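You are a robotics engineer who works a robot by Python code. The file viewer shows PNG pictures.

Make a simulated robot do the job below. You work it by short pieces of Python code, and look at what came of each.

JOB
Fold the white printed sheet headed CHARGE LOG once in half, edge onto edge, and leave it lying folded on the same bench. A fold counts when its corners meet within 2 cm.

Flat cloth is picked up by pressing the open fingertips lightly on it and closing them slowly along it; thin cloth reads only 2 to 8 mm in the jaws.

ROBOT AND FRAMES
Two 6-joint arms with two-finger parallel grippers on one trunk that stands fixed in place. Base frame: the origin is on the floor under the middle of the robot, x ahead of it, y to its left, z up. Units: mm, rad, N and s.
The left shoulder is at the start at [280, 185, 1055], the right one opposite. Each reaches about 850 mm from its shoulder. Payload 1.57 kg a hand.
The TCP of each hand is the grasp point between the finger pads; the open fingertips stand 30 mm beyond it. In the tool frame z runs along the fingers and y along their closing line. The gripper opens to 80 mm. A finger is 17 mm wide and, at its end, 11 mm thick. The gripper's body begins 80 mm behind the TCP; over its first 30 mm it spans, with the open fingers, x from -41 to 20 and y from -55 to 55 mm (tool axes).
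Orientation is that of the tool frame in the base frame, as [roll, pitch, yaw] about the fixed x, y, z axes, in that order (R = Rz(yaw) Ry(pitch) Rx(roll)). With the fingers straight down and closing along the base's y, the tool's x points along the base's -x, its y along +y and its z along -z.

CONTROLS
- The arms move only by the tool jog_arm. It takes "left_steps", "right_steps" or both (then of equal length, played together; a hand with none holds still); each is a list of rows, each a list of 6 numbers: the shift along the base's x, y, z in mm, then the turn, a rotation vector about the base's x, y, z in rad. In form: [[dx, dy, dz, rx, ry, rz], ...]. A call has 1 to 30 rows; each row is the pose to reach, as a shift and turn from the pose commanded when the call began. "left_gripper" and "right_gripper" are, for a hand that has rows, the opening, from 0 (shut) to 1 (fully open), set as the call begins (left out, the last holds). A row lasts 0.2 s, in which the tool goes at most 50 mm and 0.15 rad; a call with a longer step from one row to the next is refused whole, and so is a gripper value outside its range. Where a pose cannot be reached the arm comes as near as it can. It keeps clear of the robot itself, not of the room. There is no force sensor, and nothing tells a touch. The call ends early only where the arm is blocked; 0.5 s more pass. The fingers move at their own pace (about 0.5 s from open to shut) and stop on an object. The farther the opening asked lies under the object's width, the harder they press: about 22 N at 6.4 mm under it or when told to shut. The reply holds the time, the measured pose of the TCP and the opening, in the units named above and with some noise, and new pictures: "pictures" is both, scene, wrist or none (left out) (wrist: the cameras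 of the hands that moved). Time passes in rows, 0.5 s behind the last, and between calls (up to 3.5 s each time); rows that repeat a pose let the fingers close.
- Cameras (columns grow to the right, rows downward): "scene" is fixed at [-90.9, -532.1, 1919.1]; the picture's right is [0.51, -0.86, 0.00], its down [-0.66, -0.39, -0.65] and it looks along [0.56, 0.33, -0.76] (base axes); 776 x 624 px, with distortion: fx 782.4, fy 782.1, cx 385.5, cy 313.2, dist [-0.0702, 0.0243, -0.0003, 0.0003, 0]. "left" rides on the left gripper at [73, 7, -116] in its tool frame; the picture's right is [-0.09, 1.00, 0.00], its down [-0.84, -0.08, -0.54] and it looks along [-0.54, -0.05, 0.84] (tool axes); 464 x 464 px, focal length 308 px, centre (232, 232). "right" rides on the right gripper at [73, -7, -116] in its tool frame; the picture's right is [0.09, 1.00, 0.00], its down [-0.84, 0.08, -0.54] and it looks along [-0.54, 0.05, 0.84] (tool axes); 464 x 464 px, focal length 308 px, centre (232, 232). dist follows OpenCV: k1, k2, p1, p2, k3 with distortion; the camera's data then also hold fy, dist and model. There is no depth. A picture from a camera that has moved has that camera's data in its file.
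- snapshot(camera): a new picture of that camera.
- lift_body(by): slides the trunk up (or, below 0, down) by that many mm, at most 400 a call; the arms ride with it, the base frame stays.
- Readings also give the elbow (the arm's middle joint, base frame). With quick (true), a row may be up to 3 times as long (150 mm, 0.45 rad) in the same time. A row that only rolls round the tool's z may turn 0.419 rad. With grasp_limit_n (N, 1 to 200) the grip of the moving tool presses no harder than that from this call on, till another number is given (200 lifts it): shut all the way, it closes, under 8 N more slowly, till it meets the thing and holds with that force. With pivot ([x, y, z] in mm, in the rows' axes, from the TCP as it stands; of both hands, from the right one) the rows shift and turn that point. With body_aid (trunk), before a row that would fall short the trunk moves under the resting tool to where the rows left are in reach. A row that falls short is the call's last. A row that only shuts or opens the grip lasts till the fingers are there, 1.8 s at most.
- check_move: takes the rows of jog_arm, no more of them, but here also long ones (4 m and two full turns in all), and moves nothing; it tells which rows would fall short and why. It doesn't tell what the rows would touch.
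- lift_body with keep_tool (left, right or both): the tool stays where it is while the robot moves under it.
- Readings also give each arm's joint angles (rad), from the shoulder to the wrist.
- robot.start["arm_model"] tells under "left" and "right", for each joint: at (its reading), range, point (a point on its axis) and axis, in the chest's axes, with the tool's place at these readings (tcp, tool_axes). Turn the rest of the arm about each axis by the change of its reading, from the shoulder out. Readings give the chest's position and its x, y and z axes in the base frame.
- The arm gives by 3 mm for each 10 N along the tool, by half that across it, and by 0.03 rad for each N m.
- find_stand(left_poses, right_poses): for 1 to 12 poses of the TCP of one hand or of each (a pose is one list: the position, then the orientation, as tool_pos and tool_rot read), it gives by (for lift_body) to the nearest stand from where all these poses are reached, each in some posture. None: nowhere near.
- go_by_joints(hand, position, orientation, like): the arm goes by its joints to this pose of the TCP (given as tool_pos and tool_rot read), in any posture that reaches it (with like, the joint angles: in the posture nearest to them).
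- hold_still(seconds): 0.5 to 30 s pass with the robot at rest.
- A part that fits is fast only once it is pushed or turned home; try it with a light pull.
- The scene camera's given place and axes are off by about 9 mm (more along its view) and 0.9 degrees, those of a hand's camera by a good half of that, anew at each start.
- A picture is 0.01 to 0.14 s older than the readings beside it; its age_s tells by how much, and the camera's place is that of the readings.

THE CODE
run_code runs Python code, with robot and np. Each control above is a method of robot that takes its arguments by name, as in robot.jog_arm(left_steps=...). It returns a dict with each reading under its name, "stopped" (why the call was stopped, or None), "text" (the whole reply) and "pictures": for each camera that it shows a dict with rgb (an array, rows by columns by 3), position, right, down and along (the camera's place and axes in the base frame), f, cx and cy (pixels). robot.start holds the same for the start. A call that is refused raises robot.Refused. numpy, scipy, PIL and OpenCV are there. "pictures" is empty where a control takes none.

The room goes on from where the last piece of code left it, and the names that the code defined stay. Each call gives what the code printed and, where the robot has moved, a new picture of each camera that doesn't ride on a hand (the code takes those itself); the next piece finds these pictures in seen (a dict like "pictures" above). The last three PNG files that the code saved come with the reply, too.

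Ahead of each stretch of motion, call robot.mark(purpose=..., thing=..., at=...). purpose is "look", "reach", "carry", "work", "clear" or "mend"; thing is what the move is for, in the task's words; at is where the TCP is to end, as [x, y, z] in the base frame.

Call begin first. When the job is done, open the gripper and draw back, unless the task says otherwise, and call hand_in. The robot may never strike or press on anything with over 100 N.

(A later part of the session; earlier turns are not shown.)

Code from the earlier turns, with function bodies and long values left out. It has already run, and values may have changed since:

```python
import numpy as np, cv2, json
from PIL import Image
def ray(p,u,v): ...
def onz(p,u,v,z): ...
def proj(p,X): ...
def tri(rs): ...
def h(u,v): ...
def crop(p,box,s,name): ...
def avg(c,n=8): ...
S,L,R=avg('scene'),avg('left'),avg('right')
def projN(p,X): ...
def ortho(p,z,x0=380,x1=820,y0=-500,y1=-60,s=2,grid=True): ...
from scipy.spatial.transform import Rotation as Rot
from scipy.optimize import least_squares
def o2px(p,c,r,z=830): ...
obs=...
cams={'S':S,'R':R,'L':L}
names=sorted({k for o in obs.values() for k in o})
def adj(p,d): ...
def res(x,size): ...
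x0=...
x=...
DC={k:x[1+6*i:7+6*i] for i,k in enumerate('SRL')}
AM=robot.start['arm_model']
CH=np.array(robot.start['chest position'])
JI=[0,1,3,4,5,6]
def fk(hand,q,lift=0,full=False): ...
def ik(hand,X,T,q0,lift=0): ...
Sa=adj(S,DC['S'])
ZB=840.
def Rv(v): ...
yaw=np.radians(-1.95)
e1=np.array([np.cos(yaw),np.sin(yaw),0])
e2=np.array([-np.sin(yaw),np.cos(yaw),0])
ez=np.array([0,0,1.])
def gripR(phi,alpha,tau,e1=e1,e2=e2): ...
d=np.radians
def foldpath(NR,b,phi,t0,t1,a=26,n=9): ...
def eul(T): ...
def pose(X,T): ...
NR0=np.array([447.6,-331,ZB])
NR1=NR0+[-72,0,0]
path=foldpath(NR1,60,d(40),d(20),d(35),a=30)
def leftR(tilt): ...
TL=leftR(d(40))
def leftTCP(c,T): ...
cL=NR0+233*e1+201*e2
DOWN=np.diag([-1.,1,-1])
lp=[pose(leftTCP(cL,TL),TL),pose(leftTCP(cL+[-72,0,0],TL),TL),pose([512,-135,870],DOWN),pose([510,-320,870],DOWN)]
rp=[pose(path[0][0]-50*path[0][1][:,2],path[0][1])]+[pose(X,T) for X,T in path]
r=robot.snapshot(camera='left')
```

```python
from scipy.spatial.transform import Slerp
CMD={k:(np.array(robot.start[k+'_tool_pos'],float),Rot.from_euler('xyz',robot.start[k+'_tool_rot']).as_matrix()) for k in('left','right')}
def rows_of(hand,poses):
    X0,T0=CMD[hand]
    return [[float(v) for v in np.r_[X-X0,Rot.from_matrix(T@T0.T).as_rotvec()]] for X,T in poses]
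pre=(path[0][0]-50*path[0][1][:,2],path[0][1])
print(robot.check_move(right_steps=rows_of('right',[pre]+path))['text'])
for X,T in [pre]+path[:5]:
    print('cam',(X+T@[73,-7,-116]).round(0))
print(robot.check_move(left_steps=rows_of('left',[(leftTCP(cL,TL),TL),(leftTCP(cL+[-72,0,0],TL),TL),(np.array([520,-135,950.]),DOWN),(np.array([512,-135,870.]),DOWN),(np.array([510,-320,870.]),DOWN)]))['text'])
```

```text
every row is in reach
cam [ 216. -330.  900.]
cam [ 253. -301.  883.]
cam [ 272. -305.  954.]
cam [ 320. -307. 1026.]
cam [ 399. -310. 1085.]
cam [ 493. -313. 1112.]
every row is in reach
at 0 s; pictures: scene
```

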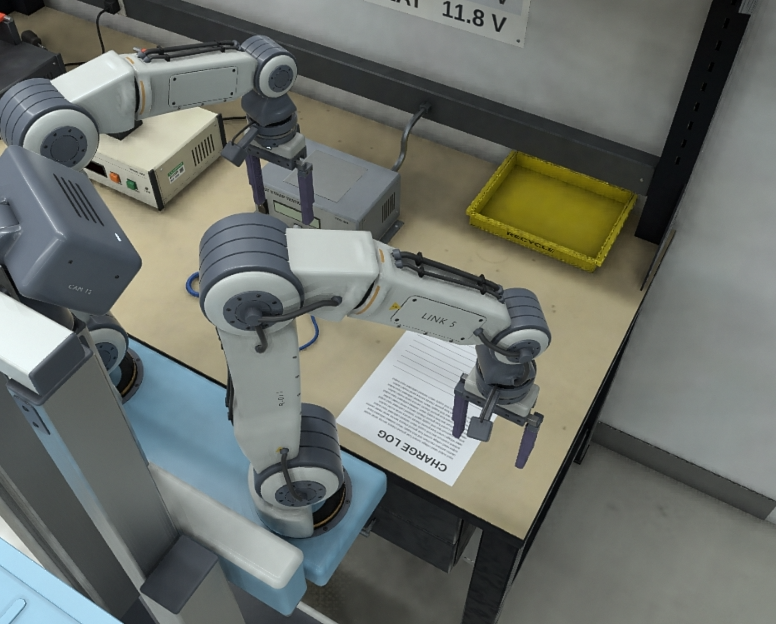

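```python
from scipy.interpolate import CubicSpline, PchipInterpolator
from scipy.spatial.transform import RotationSpline
def ease(n,a=.25):
    t=np.linspace(0,1,2001); v=np.minimum(1,np.minimum(t,1-t)/a+.08); s=np.r_[0,np.cumsum((v[1:]+v[:-1])/2)]; s/=s[-1]
    return np.interp(np.arange(1,n+1)/n,t,s)
def through(hand,way,n,a=.25):
    W=[CMD[hand]]+list(way); Xs=np.array([w[0] for w in W]); Rs=Rot.from_matrix(np.array([w[1] for w in W]))
    dl=np.maximum(np.linalg.norm(np.diff(Xs,axis=0),axis=1)/50,(Rs[1:]*Rs[:-1].inv()).magnitude()/.15)+1e-6
    k=np.r_[0,np.cumsum(dl)]; k/=k[-1]; s=np.clip(ease(n,a),0,1)
    X=PchipInterpolator(k,Xs)(s); T=(RotationSpline(k,Rs)(s) if len(W)>2 else Slerp(k,Rs)(s)).as_matrix()
    return list(zip(X,T))
LAST={}
def meas(r,k): return np.array(r[k+'_tool_pos']),Rot.from_euler('xyz',r[k+'_tool_rot']).as_matrix()
def go(left=None,right=None,lg=None,rg=None,pictures='both',**kw):
    global LAST
    a={}
    if left is not None: a['left_steps']=rows_of('left',left)
    if right is not None: a['right_steps']=rows_of('right',right)
    if lg is not None: a['left_gripper']=lg
    if rg is not None: a['right_gripper']=rg
    r=robot.jog_arm(pictures=pictures,**a,**kw); LAST=r
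    if r['stopped']: print('STOPPED',r['text'])
    for k,w in(('left',left),('right',right)):
        if w is not None and not r['stopped']: CMD[k]=(np.array(w[-1][0]),np.array(w[-1][1]))
        X,T=meas(r,k)
        print(k,'t',r['time'],X,'err',(X-CMD[k][0]).round(1),Rot.from_matrix(T@CMD[k][1].T).as_rotvec().round(3),'open',r[k+'_opening'],r[k+'_joint angles'])
    return r
def show(cs=('left','right'),n=1,s=2):
    out={}
    for c in cs:
        ps=[robot.snapshot(camera=c)['pictures'][c] for i in range(n)]
        p=dict(ps[0]); p['rgb']=np.mean([q['rgb'].astype(float) for q in ps],0).round().astype(np.uint8)
        p=adj(p,DC[c[0].upper()]); out[c]=p
        im=Image.fromarray(p['rgb']); im.resize((im.width*s,im.height*s),Image.BICUBIC).save(f'{c}.png')
    return out
La=adj(L,DC['L']); print('box corner',onz(La,*h(424,472),ZB),onz(La,*h(443,455),ZB), onz(La,*h(443,550),930),'cable',onz(La,*h(357,160),ZB))
NR1=NR0+[-72,-20,0]
path=foldpath(NR1,60,d(40),d(20),d(35),a=30)
pre=(path[0][0]-65*path[0][1][:,2]+[0,0,-10],path[0][1])
hover=(leftTCP(cL,TL)+[0,0,22],TL)
lw=through('left',[hover],17)
midT=Slerp([0,1],Rot.from_matrix([CMD['right'][1],pre[1]]))(.55).as_matrix()
rw=through('right',[(np.array([385,-385,950.]),midT),pre],17)
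print(robot.check_move(left_steps=rows_of('left',lw),right_steps=rows_of('right',rw))['text'])
print(robot.check_move(right_steps=rows_of('right',[rw[8],pre]+path))['text'])
q=robot.start['right_joint angles']
for X,T in rw[1::3]+path:
    q,e,m=ik('right',X,T,q); print(X.round(0),(X+T@[73,-7,-116]).round(0),q.round(2),round(e,1),round(m,2))
```

```text
box corner [791.57801371  14.8141447  840.        ] [777.77229185  30.97541784 840.        ] [793.42303223  32.03566626 930.        ] cable [575.10994149   4.64376953 840.        ]
every row is in reach
every row is in reach
[ 435. -380. 1028.] [ 358. -391. 1142.] [ 0.95 -0.13  0.    2.28  0.06  1.01 -0.95] 0.0 0.19
[ 416. -384. 1001.] [ 326. -405. 1102.] [ 1.19 -0.    0.    2.3   0.28  1.04 -1.17] 0.0 0.27
[ 394. -385.  965.] [ 288. -412. 1048.] [ 1.44  0.21  0.    2.31  0.44  1.1  -1.36] 0.0 0.26
[ 371. -380.  925.] [ 251. -406.  987.] [ 1.64  0.47  0.    2.29  0.53  1.17 -1.48] 0.0 0.28
[ 348. -359.  883.] [ 218. -376.  924.] [ 1.83  0.76  0.    2.27  0.56  1.2  -1.56] 0.0 0.12
[ 337. -347.  862.] [ 205. -358.  896.] [ 1.93  0.9   0.    2.25  0.55  1.22 -1.57] 0.0 0.03
[ 385. -309.  850.] [ 253. -321.  883.] [ 1.8   0.94  0.    2.4   0.73  1.07 -1.71] 0.0 0.15
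[ 396. -311.  896.] [ 272. -325.  954.] [ 1.71  0.72  0.    2.46  0.71  1.13 -1.33] 0.0 0.11
[ 421. -312.  934.] [ 320. -327. 1026.] [ 1.51  0.45  0.    2.49  0.71  1.14 -0.83] 0.0 0.08
[ 458. -313.  962.] [ 399. -330. 1085.] [ 1.19  0.27  0.    2.38  0.61  1.16 -0.18] 0.0 0.19
[ 500. -315.  976.] [ 493. -333. 1112.] [0.91 0.33 0.   2.14 0.45 1.28 0.43] 0.0 0.43
[ 539. -316.  974.] [ 580. -336. 1103.] [0.73 0.51 0.   1.87 0.34 1.47 0.87] 0.0 0.54
[ 576. -317.  961.] [ 652. -337. 1073.] [0.62 0.71 0.   1.62 0.29 1.64 1.21] 0.0 0.36
[ 611. -317.  938.] [ 712. -333. 1030.] [0.55 0.9  0.   1.37 0.27 1.78 1.52] 0.0 0.23
[ 645. -316.  901.] [ 761. -322.  973.] [0.47 1.09 0.   1.11 0.22 1.87 1.79] 0.0 0.14
[ 645. -316.  867.] [ 762. -322.  939.] [0.47 1.16 0.   1.09 0.22 1.82 1.78] 0.0 0.18
at 0 s; pictures: scene
```

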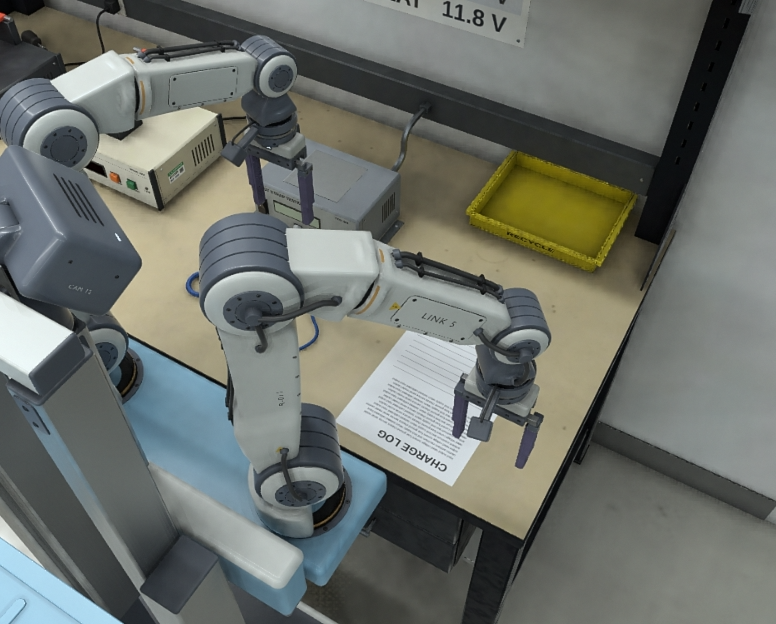

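```python
robot.mark(purpose='reach',thing='white printed sheet headed CHARGE LOG',at=[float(v) for v in hover[0]])
r=go(left=lw,right=rw,lg=50/80,rg=40/80,pictures='none')
V=show(n=3)
print(r['chest position'])
```

```text
left t 4.0 [ 686.7 -124.1  890. ] err [-1.   1.2 -0.4] [-0.003  0.002 -0.001] open 49.9 [-0.38, 0.724, 0.0, 1.792, 1.155, 0.726, 0.976]
right t 4.0 [ 337.6 -348.7  863.1] err [ 0.3 -1.6  0.6] [-0.001  0.     0.002] open 40.1 [1.927, 0.897, 0.0, 2.251, 0.552, 1.215, -1.576]
[279.4, 1.0, 1054.5]
at 4 s; pictures: scene, left.png, right.png
```

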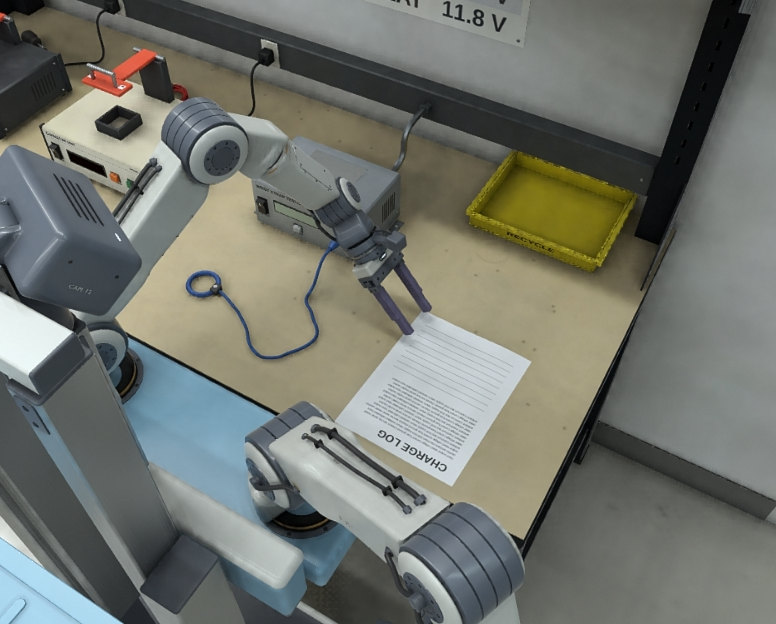

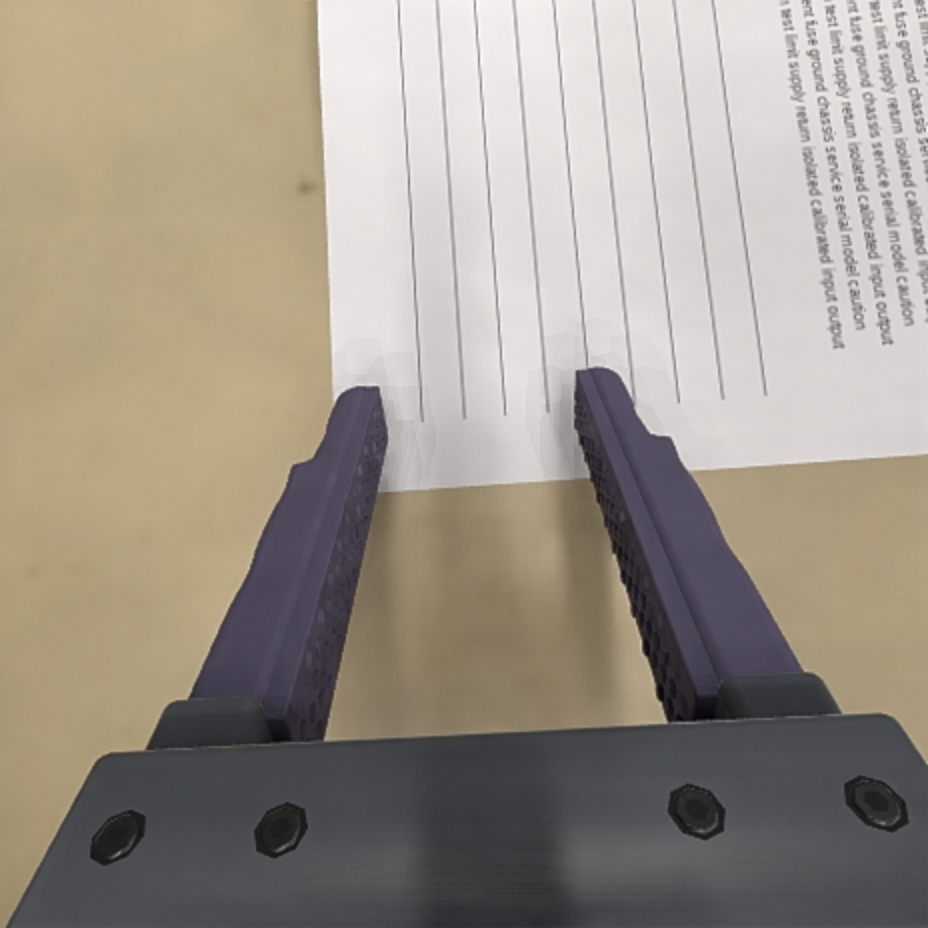

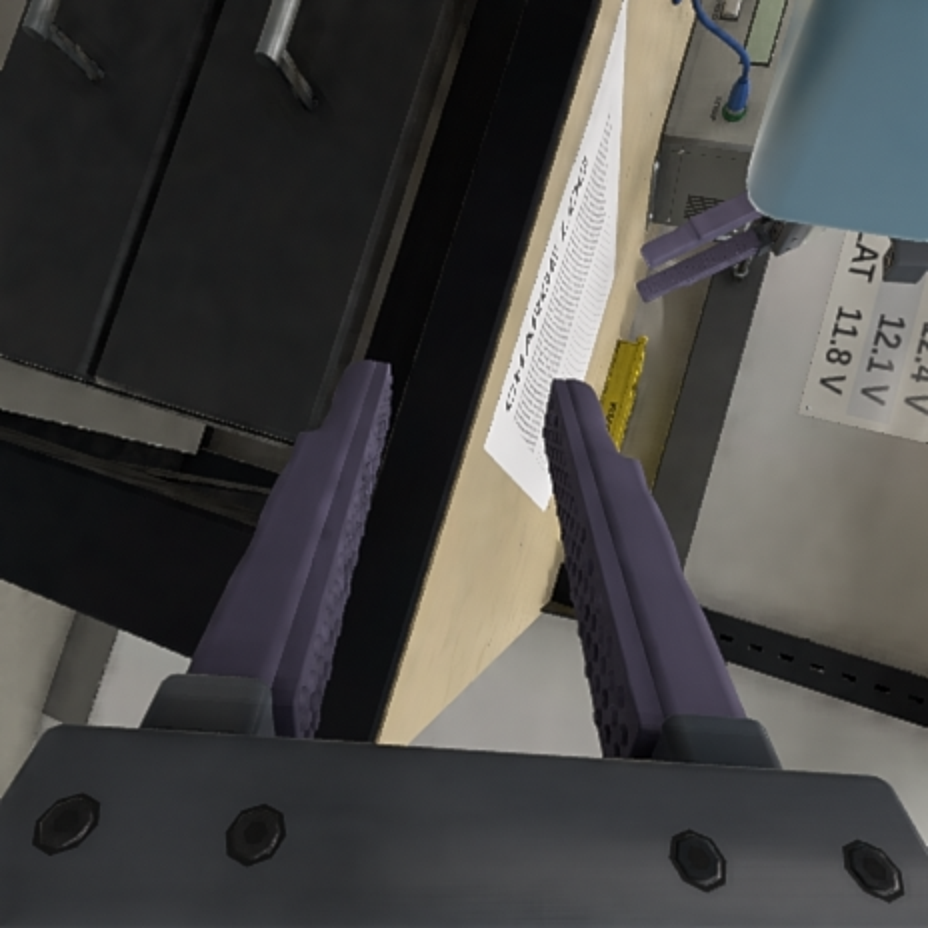

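```python
Ra=adj(R,DC['R']); Sa=adj(S,DC['S']); R2,L2=V['right'],V['left']; S2=adj(seen['scene'],DC['S'])
print('NR',tri([ray(R2,*h(485,446)),ray(Ra,*h(562,269)),ray(Sa,*h(905,971))]))
print('FR',tri([ray(R2,*h(545,511)),ray(Ra,*h(484,647)),ray(S2,531,362)]))
print('FL',tri([ray(R2,*h(615,280)),ray(La,*h(222,422))]))
print('spot C',tri([ray(L2,*h(306,187)),ray(La,*o2px(L,352,150)),ray(Ra,*o2px(R,323,145))]))
print('l1',tri([ray(L2,*h(766,396)),ray(La,*o2px(L,170,430)),ray(Ra,*o2px(R,138,426))]))
print('left edge',onz(L2,*h(385,492),ZB),onz(L2,*h(925,454),ZB),'far edge',onz(L2,*h(332,400),ZB),onz(L2,*h(318,0),ZB))
X,T=meas(r,'left')
for sy in(-1,1):
  for sx in(1,-1):
    P_=X+T@[sx*8.5,sy*25,30]; print(P_.round(1),(proj(L2,P_)*2+.5).round(0),(proj(R2,P_)*2+.5).round(0))
X,T=meas(r,'right')
for sy in(-1,1):
  for sx in(1,-1):
    P_=X+T@[sx*8.5,sy*20,30]; print(P_.round(1),(proj(R2,P_)*2+.5).round(0))
crop(R2,(220,0,400,280),4,'a.png'); crop(L2,(140,160,340,270),5,'b.png')
```

```text
NR (array([ 447.95488963, -331.99670167,  842.50174049]), [np.float64(0.9983184163623231), np.float64(1.1986252702148126), np.float64(0.8163000948369753)])
FR (array([ 722.88369416, -341.09406574,  844.66052273]), [np.float64(0.8136715455656718), np.float64(1.0980044297433416), np.float64(0.35935442997373057)])
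FL (array([ 734.74514794, -126.42464027,  844.20487537]), [np.float64(3.2455557430840303), np.float64(3.245555743083912)])
spot C (array([ 733.98991095, -229.13038561,  842.36886516]), [np.float64(3.104937211399134), np.float64(2.8348282048052837), np.float64(1.3123234567799997)])
l1 (array([ 598.88173437, -140.82390063,  843.21148264]), [np.float64(2.5944062105185974), np.float64(2.7174847611034876), np.float64(0.6583512193507216)])
left edge [ 714.27494288 -126.85180888  840.        ] [ 552.41035394 -120.22848409  840.        ] far edge [ 728.54954912 -157.92066026  840.        ] [ 722.33651267 -300.40518081  840.        ]
[ 710.7 -150.8  872.5] [367. 390.] [640. 298.]
[ 711.2 -137.8  861.5] [378. 445.] [631. 281.]
[ 660.8 -149.1  872.6] [558. 374.] [645. 269.]
[ 661.2 -136.1  861.6] [559. 431.] [635. 251.]
[ 349.1 -328.9  834. ] [388. 359.]
[ 359.6 -342.2  834. ] [387. 417.]
[ 359.9 -320.4  871.6] [543. 372.]
[ 370.4 -333.7  871.6] [533. 429.]
at 4 s; pictures: a.png, b.png
```

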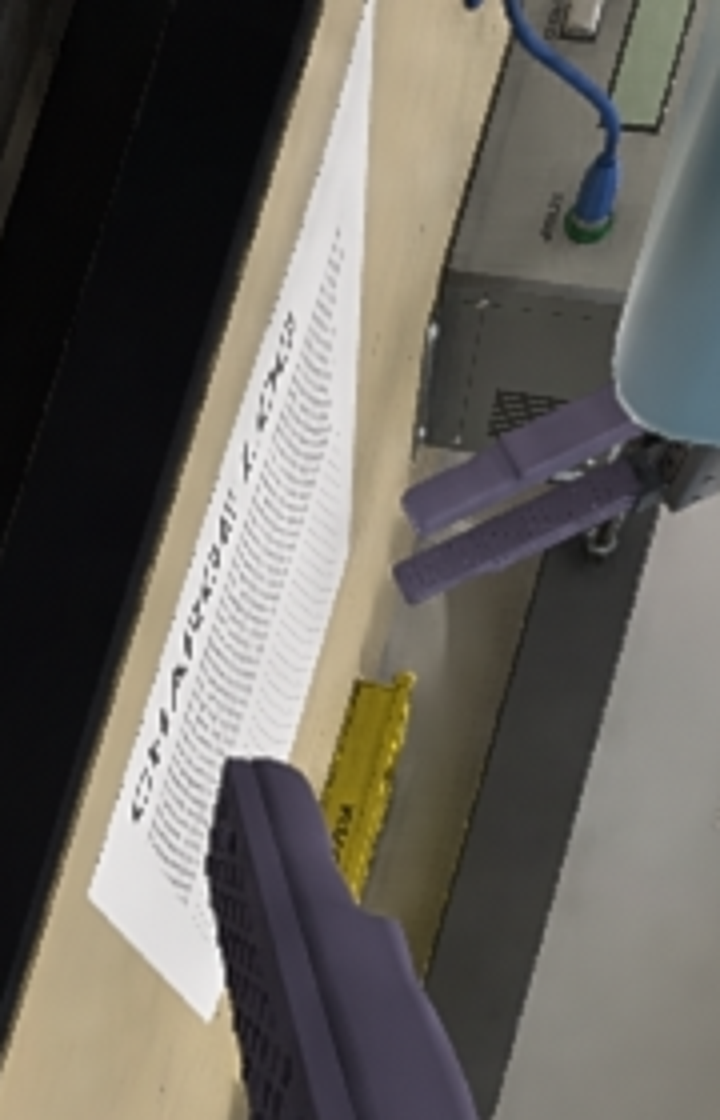

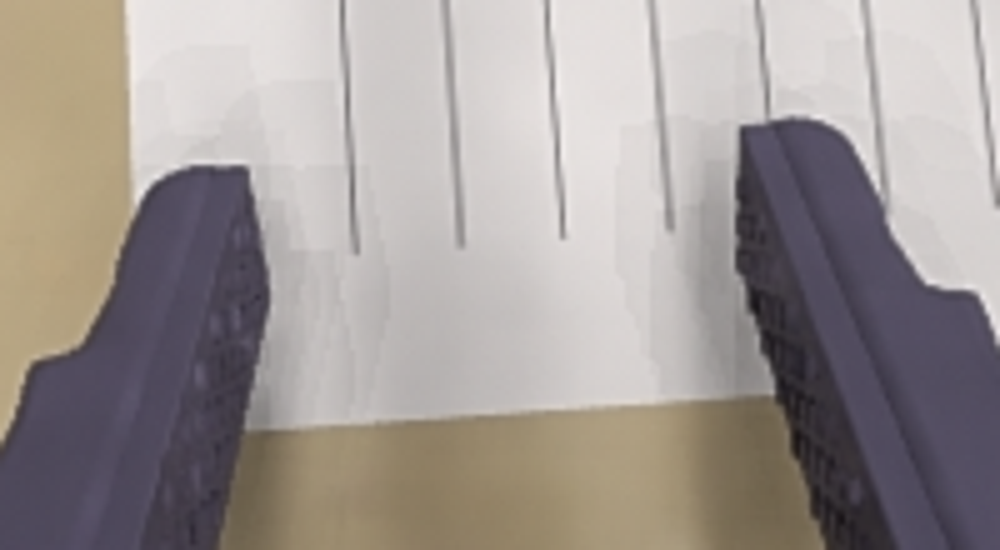

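```python
tgt=(hover[0]+[0,-4,-21.5],TL)
robot.mark(purpose='reach',thing='white printed sheet headed CHARGE LOG',at=[float(v) for v in tgt[0]])
w=[(hover[0]+np.array([0,-4,-21.5])*s,TL) for s in(.3,.6,.8,.92,1)]
r=go(left=w,pictures='none')
V=show(n=3)
crop(V['right'],(260,60,380,220),7,'a.png')
```

```text
left t 5.3 [ 687.2 -128.8  869. ] err [-0.5  0.5  0.1] [-0.003  0.001 -0.002] open 49.9 [-0.387, 0.775, 0.0, 1.782, 1.201, 0.707, 0.922]
right t 5.3 [ 337.4 -348.7  863.3] err [ 0.1 -1.6  0.8] [-0.001  0.     0.002] open 40.1 [1.927, 0.895, 0.0, 2.251, 0.552, 1.215, -1.576]
at 5 s; pictures: scene, left.png, right.png, a.png
```

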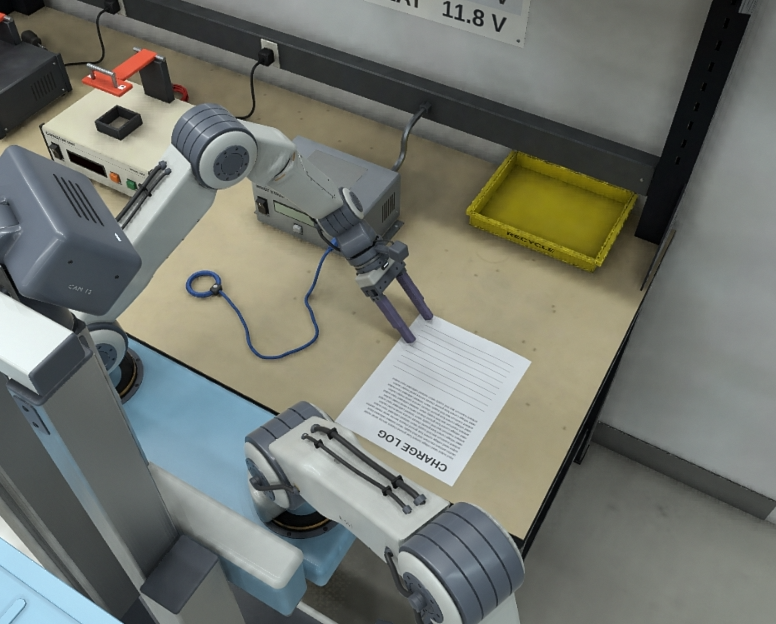

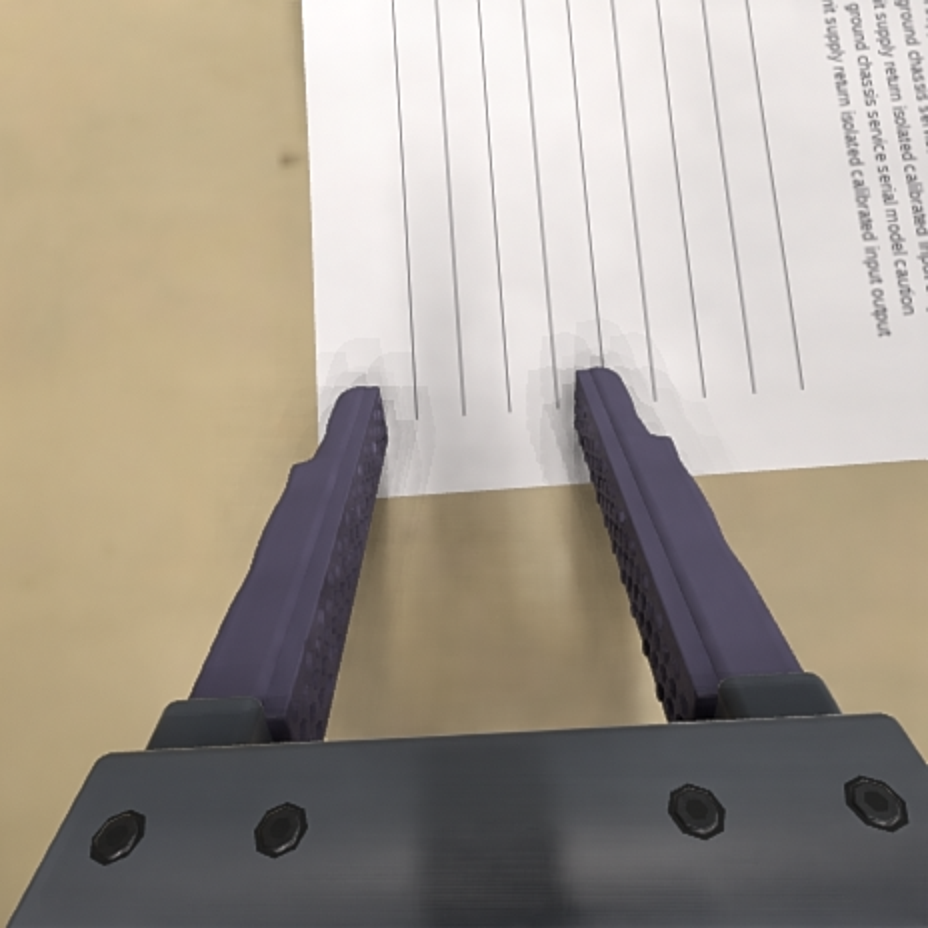

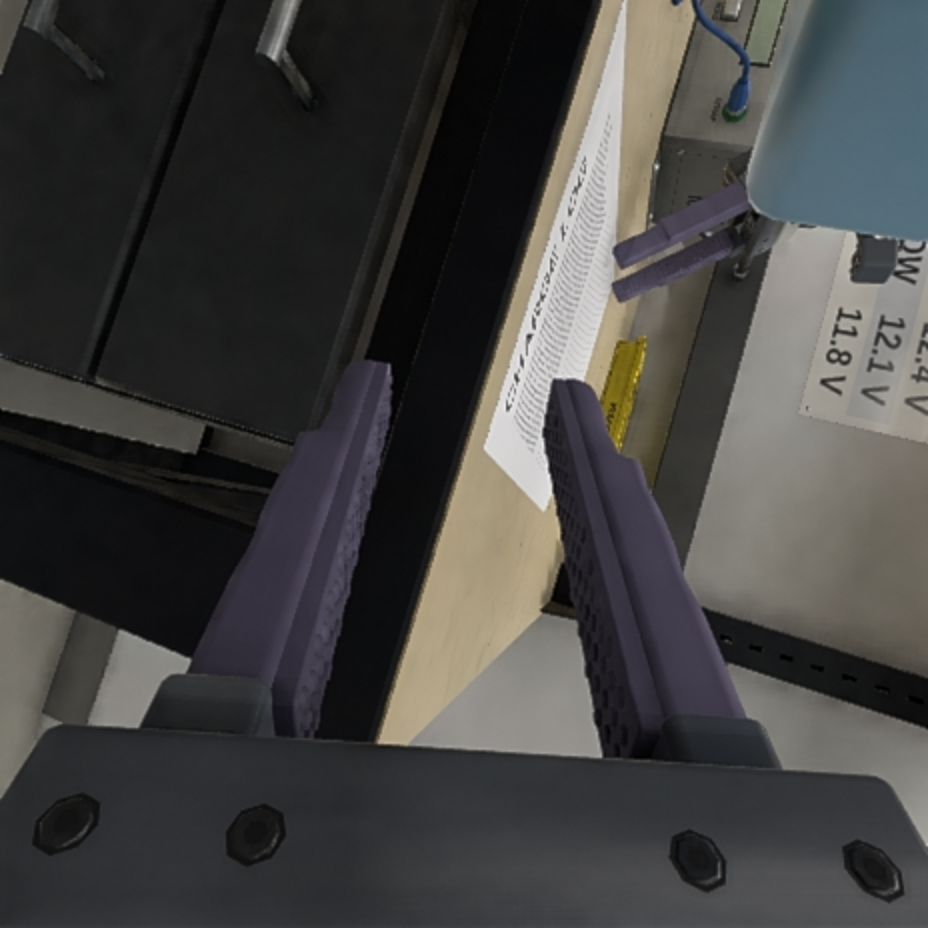

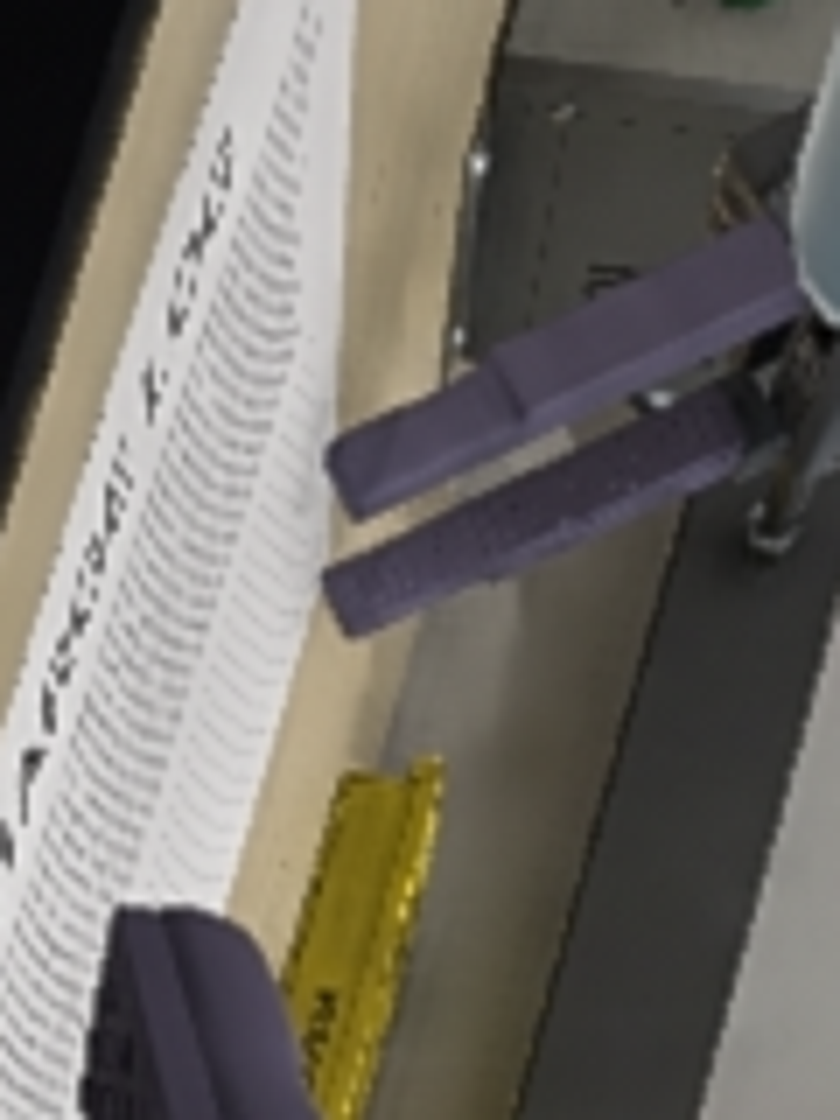

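```python
X0=CMD['left'][0]
r=go(left=[(X0+[0,0,-1.2],TL),(X0+[0,0,-2.2],TL)],pictures='none')
Vp=V; V=show(n=3)
crop(V['right'],(260,60,380,220),7,'a.png')
```

```text
left t 6.0 [ 687.3 -128.7  868.9] err [-0.4  0.6  2.2] [-0.005  0.001 -0.002] open 49.9 [-0.387, 0.777, 0.0, 1.782, 1.204, 0.709, 0.918]
right t 6.0 [ 337.2 -348.7  863.3] err [-0.1 -1.6  0.8] [-0.001  0.     0.002] open 40.1 [1.927, 0.897, 0.0, 2.251, 0.552, 1.215, -1.576]
at 6 s; pictures: scene, left.png, right.png, a.png
```

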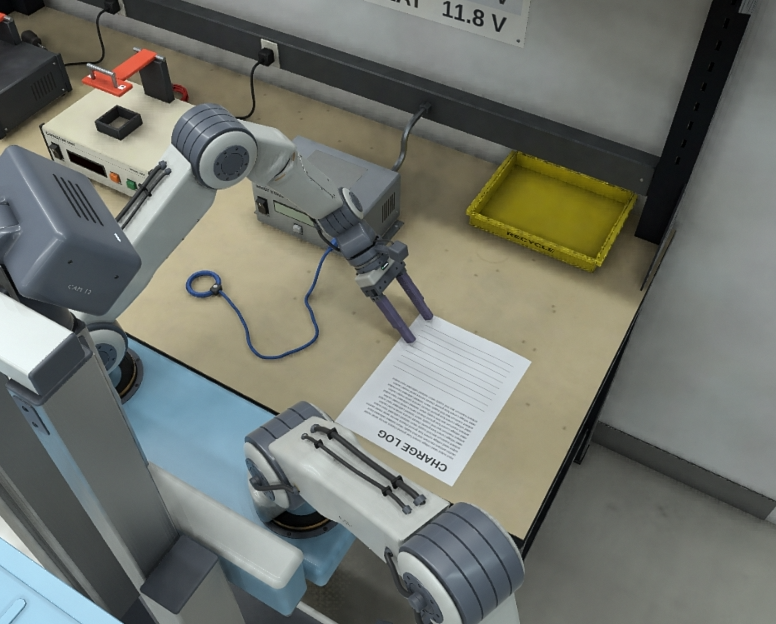

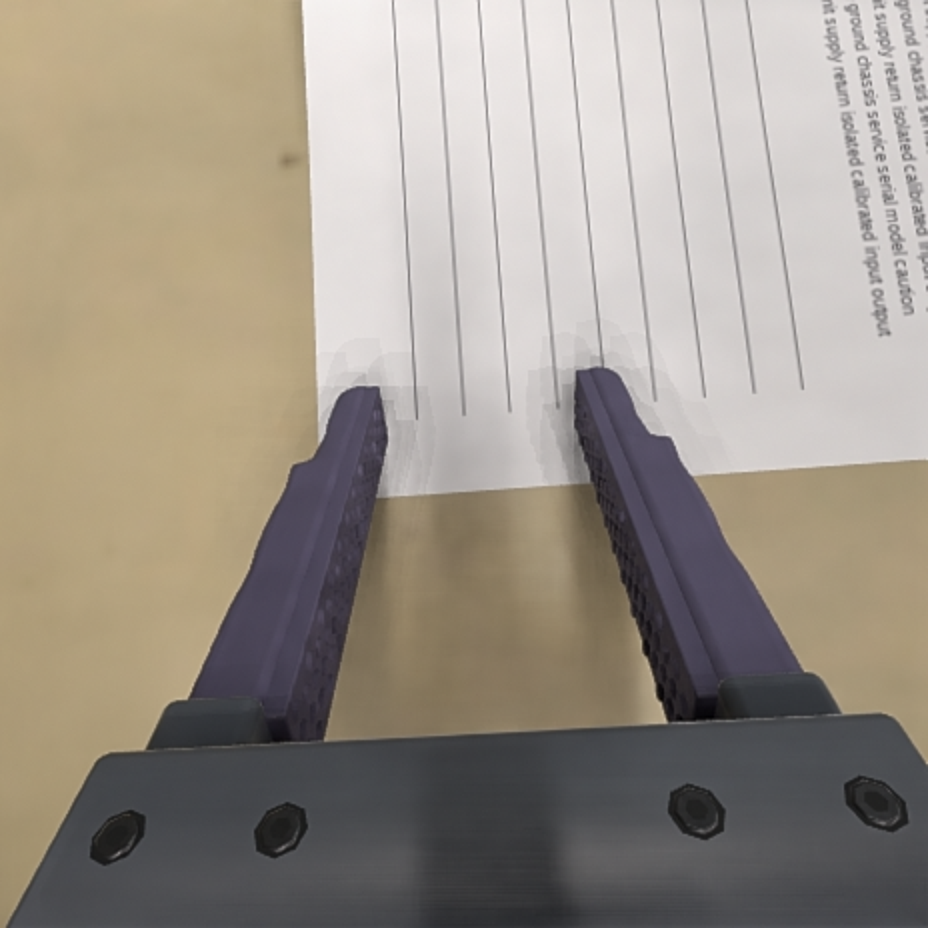

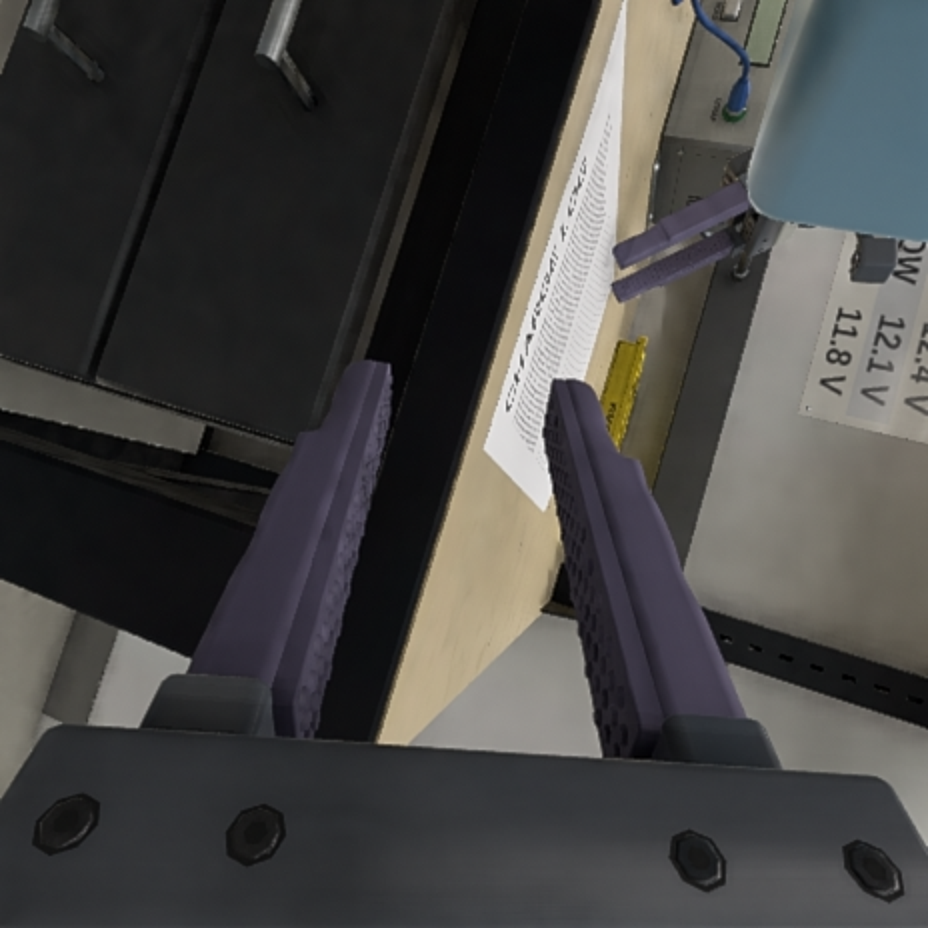

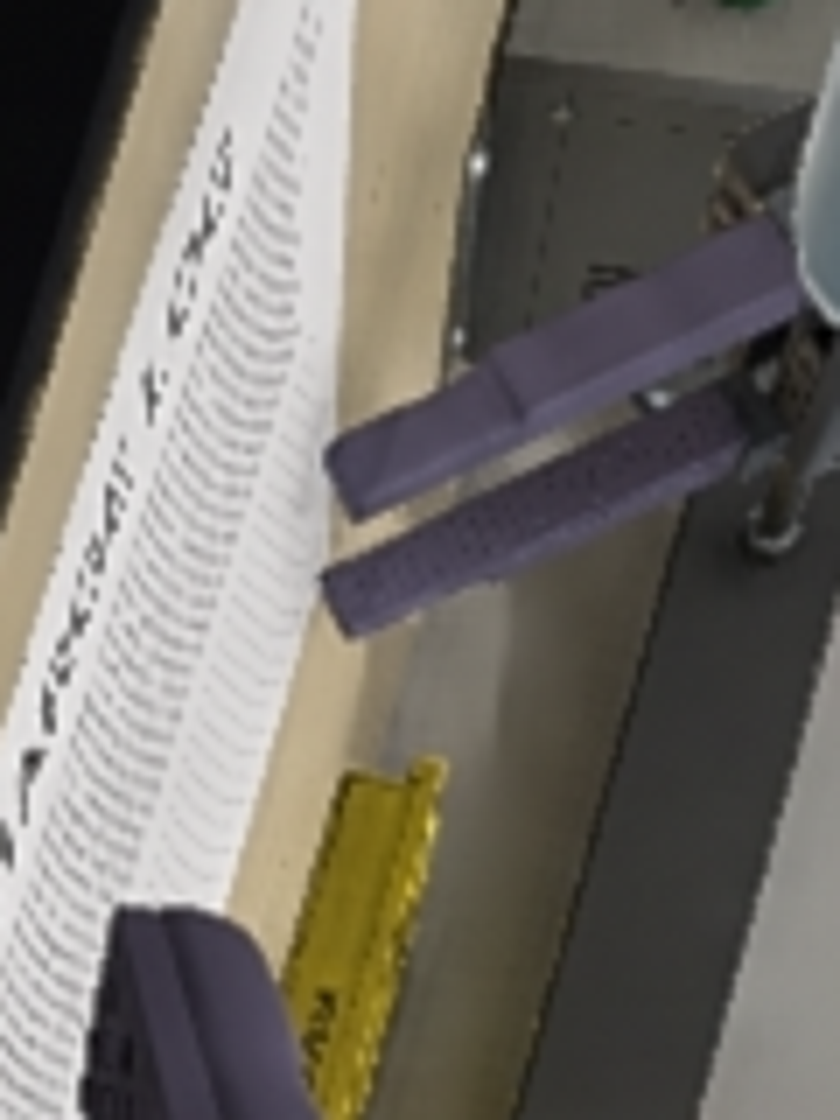

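```python
XL0=CMD['left'][0]+[0,0,.9]
SL=np.array([-72,-20,0.])
robot.mark(purpose='work',thing='white printed sheet headed CHARGE LOG',at=[float(v) for v in XL0+SL])
r=go(left=[(XL0+SL*s,TL) for s in(.03,.1,.19,.28,.35)],pictures='none')
V=show(n=2)
```

```text
left t 7.4 [ 663.8 -135.5  870.2] err [1.3 0.8 2.6] [-0.005  0.001 -0.   ] open 50.0 [-0.424, 0.74, 0.0, 1.869, 1.286, 0.674, 0.852]
right t 7.4 [ 337.3 -348.7  863.3] err [-0.  -1.6  0.8] [-0.001  0.     0.002] open 40.1 [1.927, 0.897, 0.0, 2.251, 0.552, 1.215, -1.576]
at 7 s; pictures: scene, left.png, right.png
```

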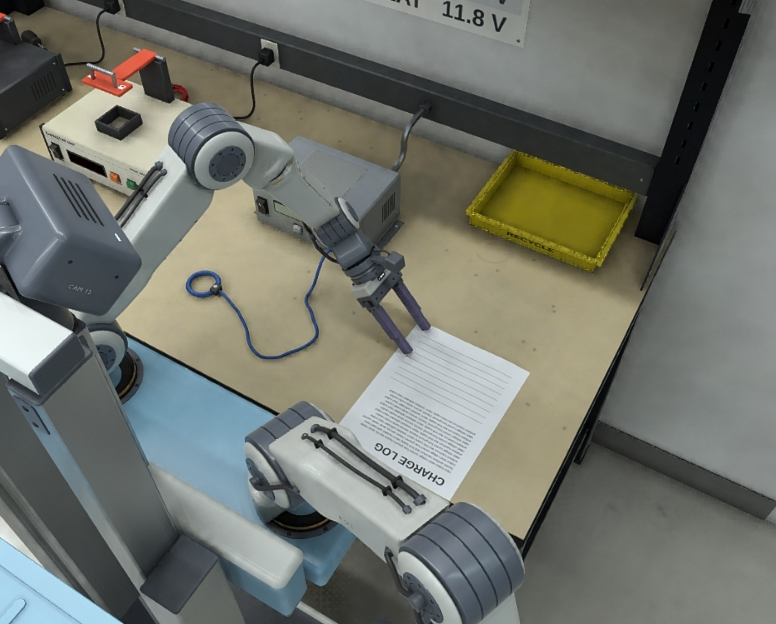

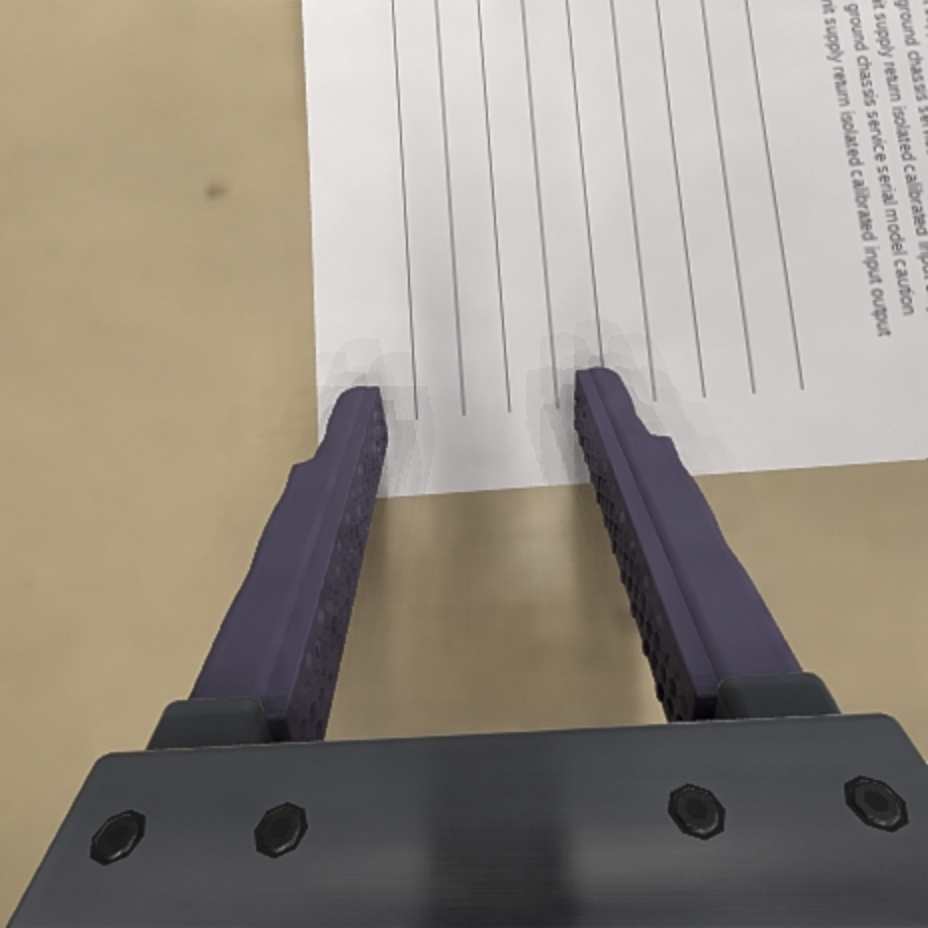

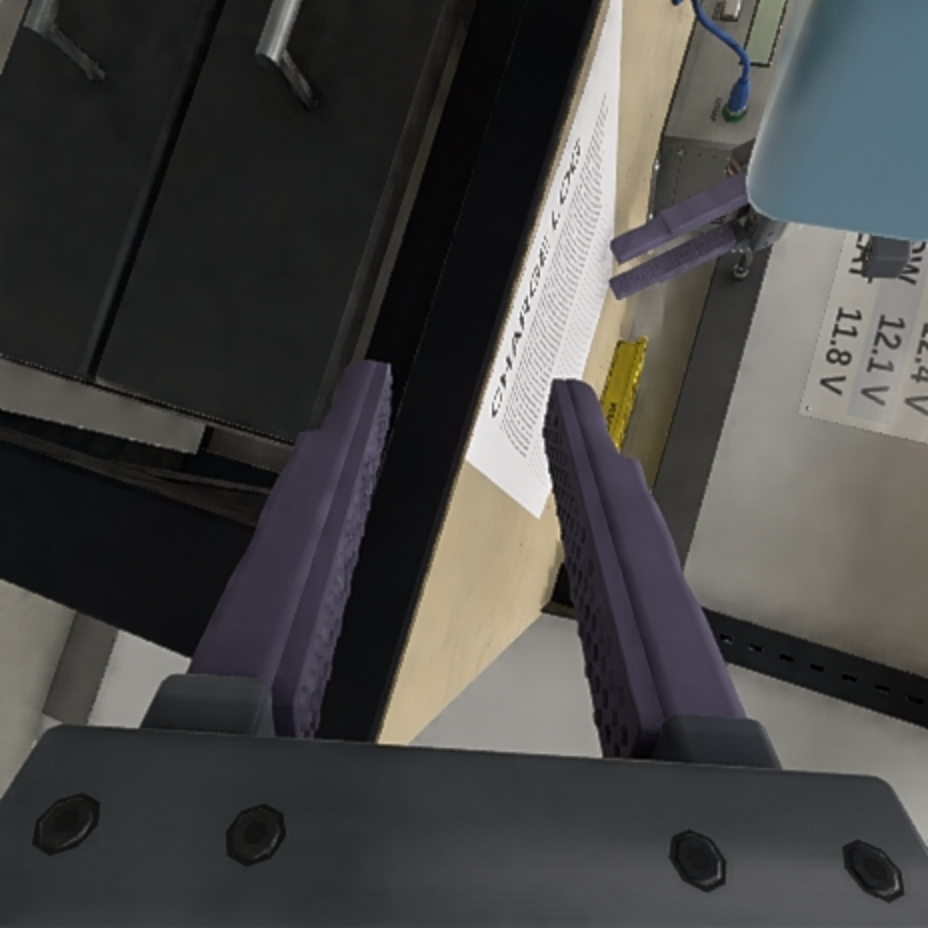

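```python
SL=np.array([-73,-20,0.])
r=go(left=[(XL0+SL*s+[0,0,.4],TL) for s in(.4,.5,.62,.74,.85,.94,1)],pictures='none')
V=show(n=3)
```

```text
left t 9.1 [ 614.7 -148.1  869. ] err [-0.   1.2  1. ] [-0.008 -0.     0.001] open 50.0 [-0.506, 0.674, 0.0, 2.03, 1.473, 0.618, 0.71]
right t 9.1 [ 337.3 -348.7  863.3] err [-0.  -1.6  0.8] [-0.001  0.     0.002] open 40.1 [1.927, 0.897, 0.0, 2.251, 0.552, 1.215, -1.576]
at 9 s; pictures: scene, left.png, right.png
```

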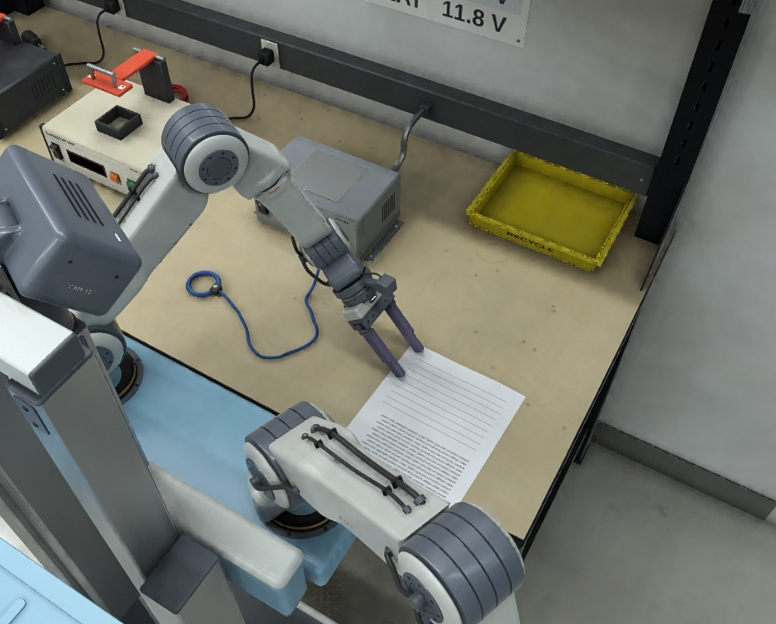

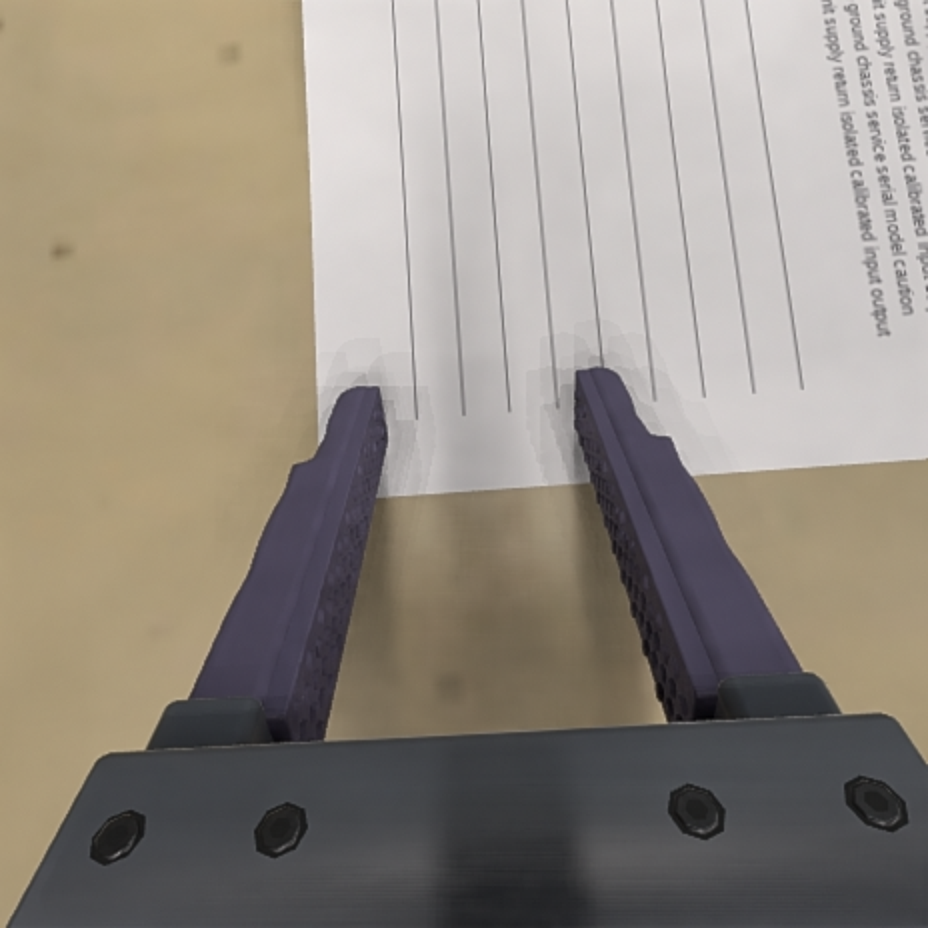

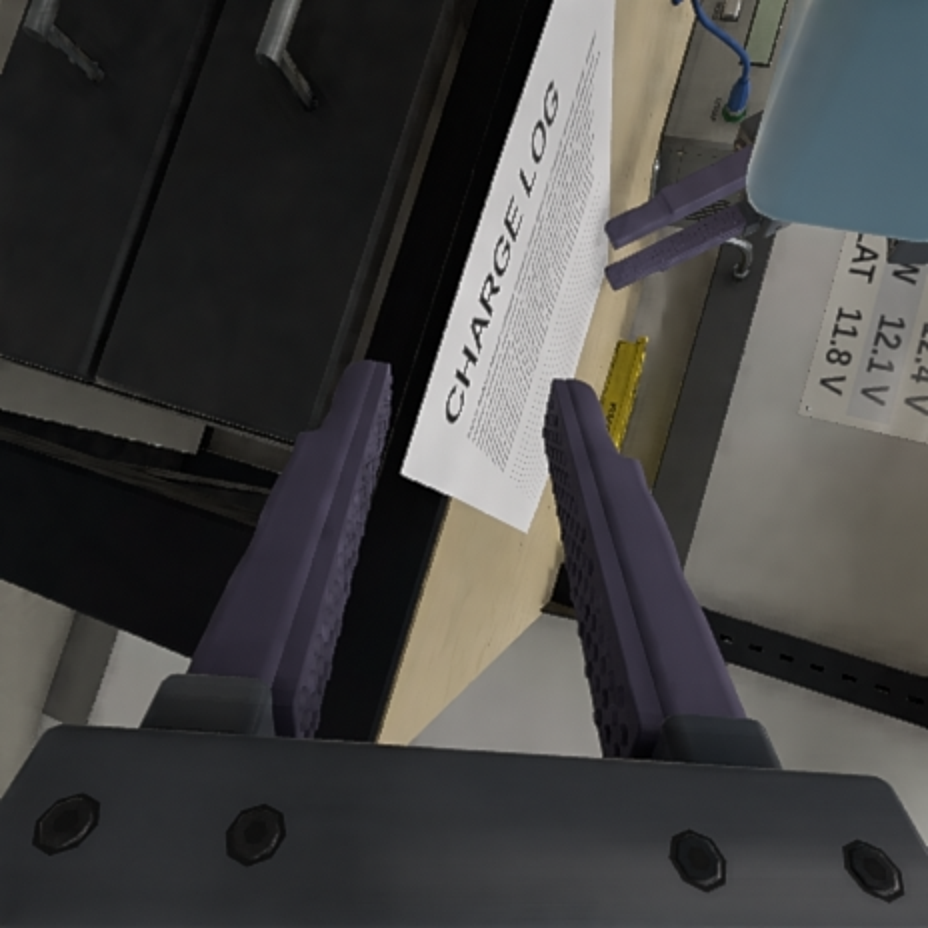

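```python
R3=V['right']; S3=adj(seen['scene'],DC['S'])
def onx(p,u,v,x):
    o,dd=ray(p,u,v); return o+dd*(x-o[0])/dd[0]
print('NR at x=375.5',onx(R3,*h(401,472),375.5))
print('edge pts',onx(R3,*h(459,290),377.8),onx(R3,*h(551,0),381.5))
print('FR',tri([ray(R3,*h(527,532)),ray(S3,525.5,397)]),onz(S3,525.5,397,842))
print('bench edge',onz(R3,*h(451,497),841),onz(R3,*h(380,742),841))
crop(S3,(330,320,560,530),5,'a.png')
Image.fromarray(ortho(S3,842)).save('b.png')
```

```text
NR at x=375.5 [ 375.5        -354.79924898  836.95593353]
edge pts [ 377.8        -296.76325794  836.77995079] [ 381.5        -195.65835327  836.44821944]
FR (array([ 652.54167002, -362.36051257,  843.55873872]), [np.float64(0.04122556941747192), np.float64(0.04122556941744817)]) [ 653.62682131 -362.07388411  842.        ]
bench edge [ 424.07416868 -356.97299314  841.        ] [ 427.59072787 -449.29563961  841.        ]
at 9 s; pictures: a.png, b.png
```

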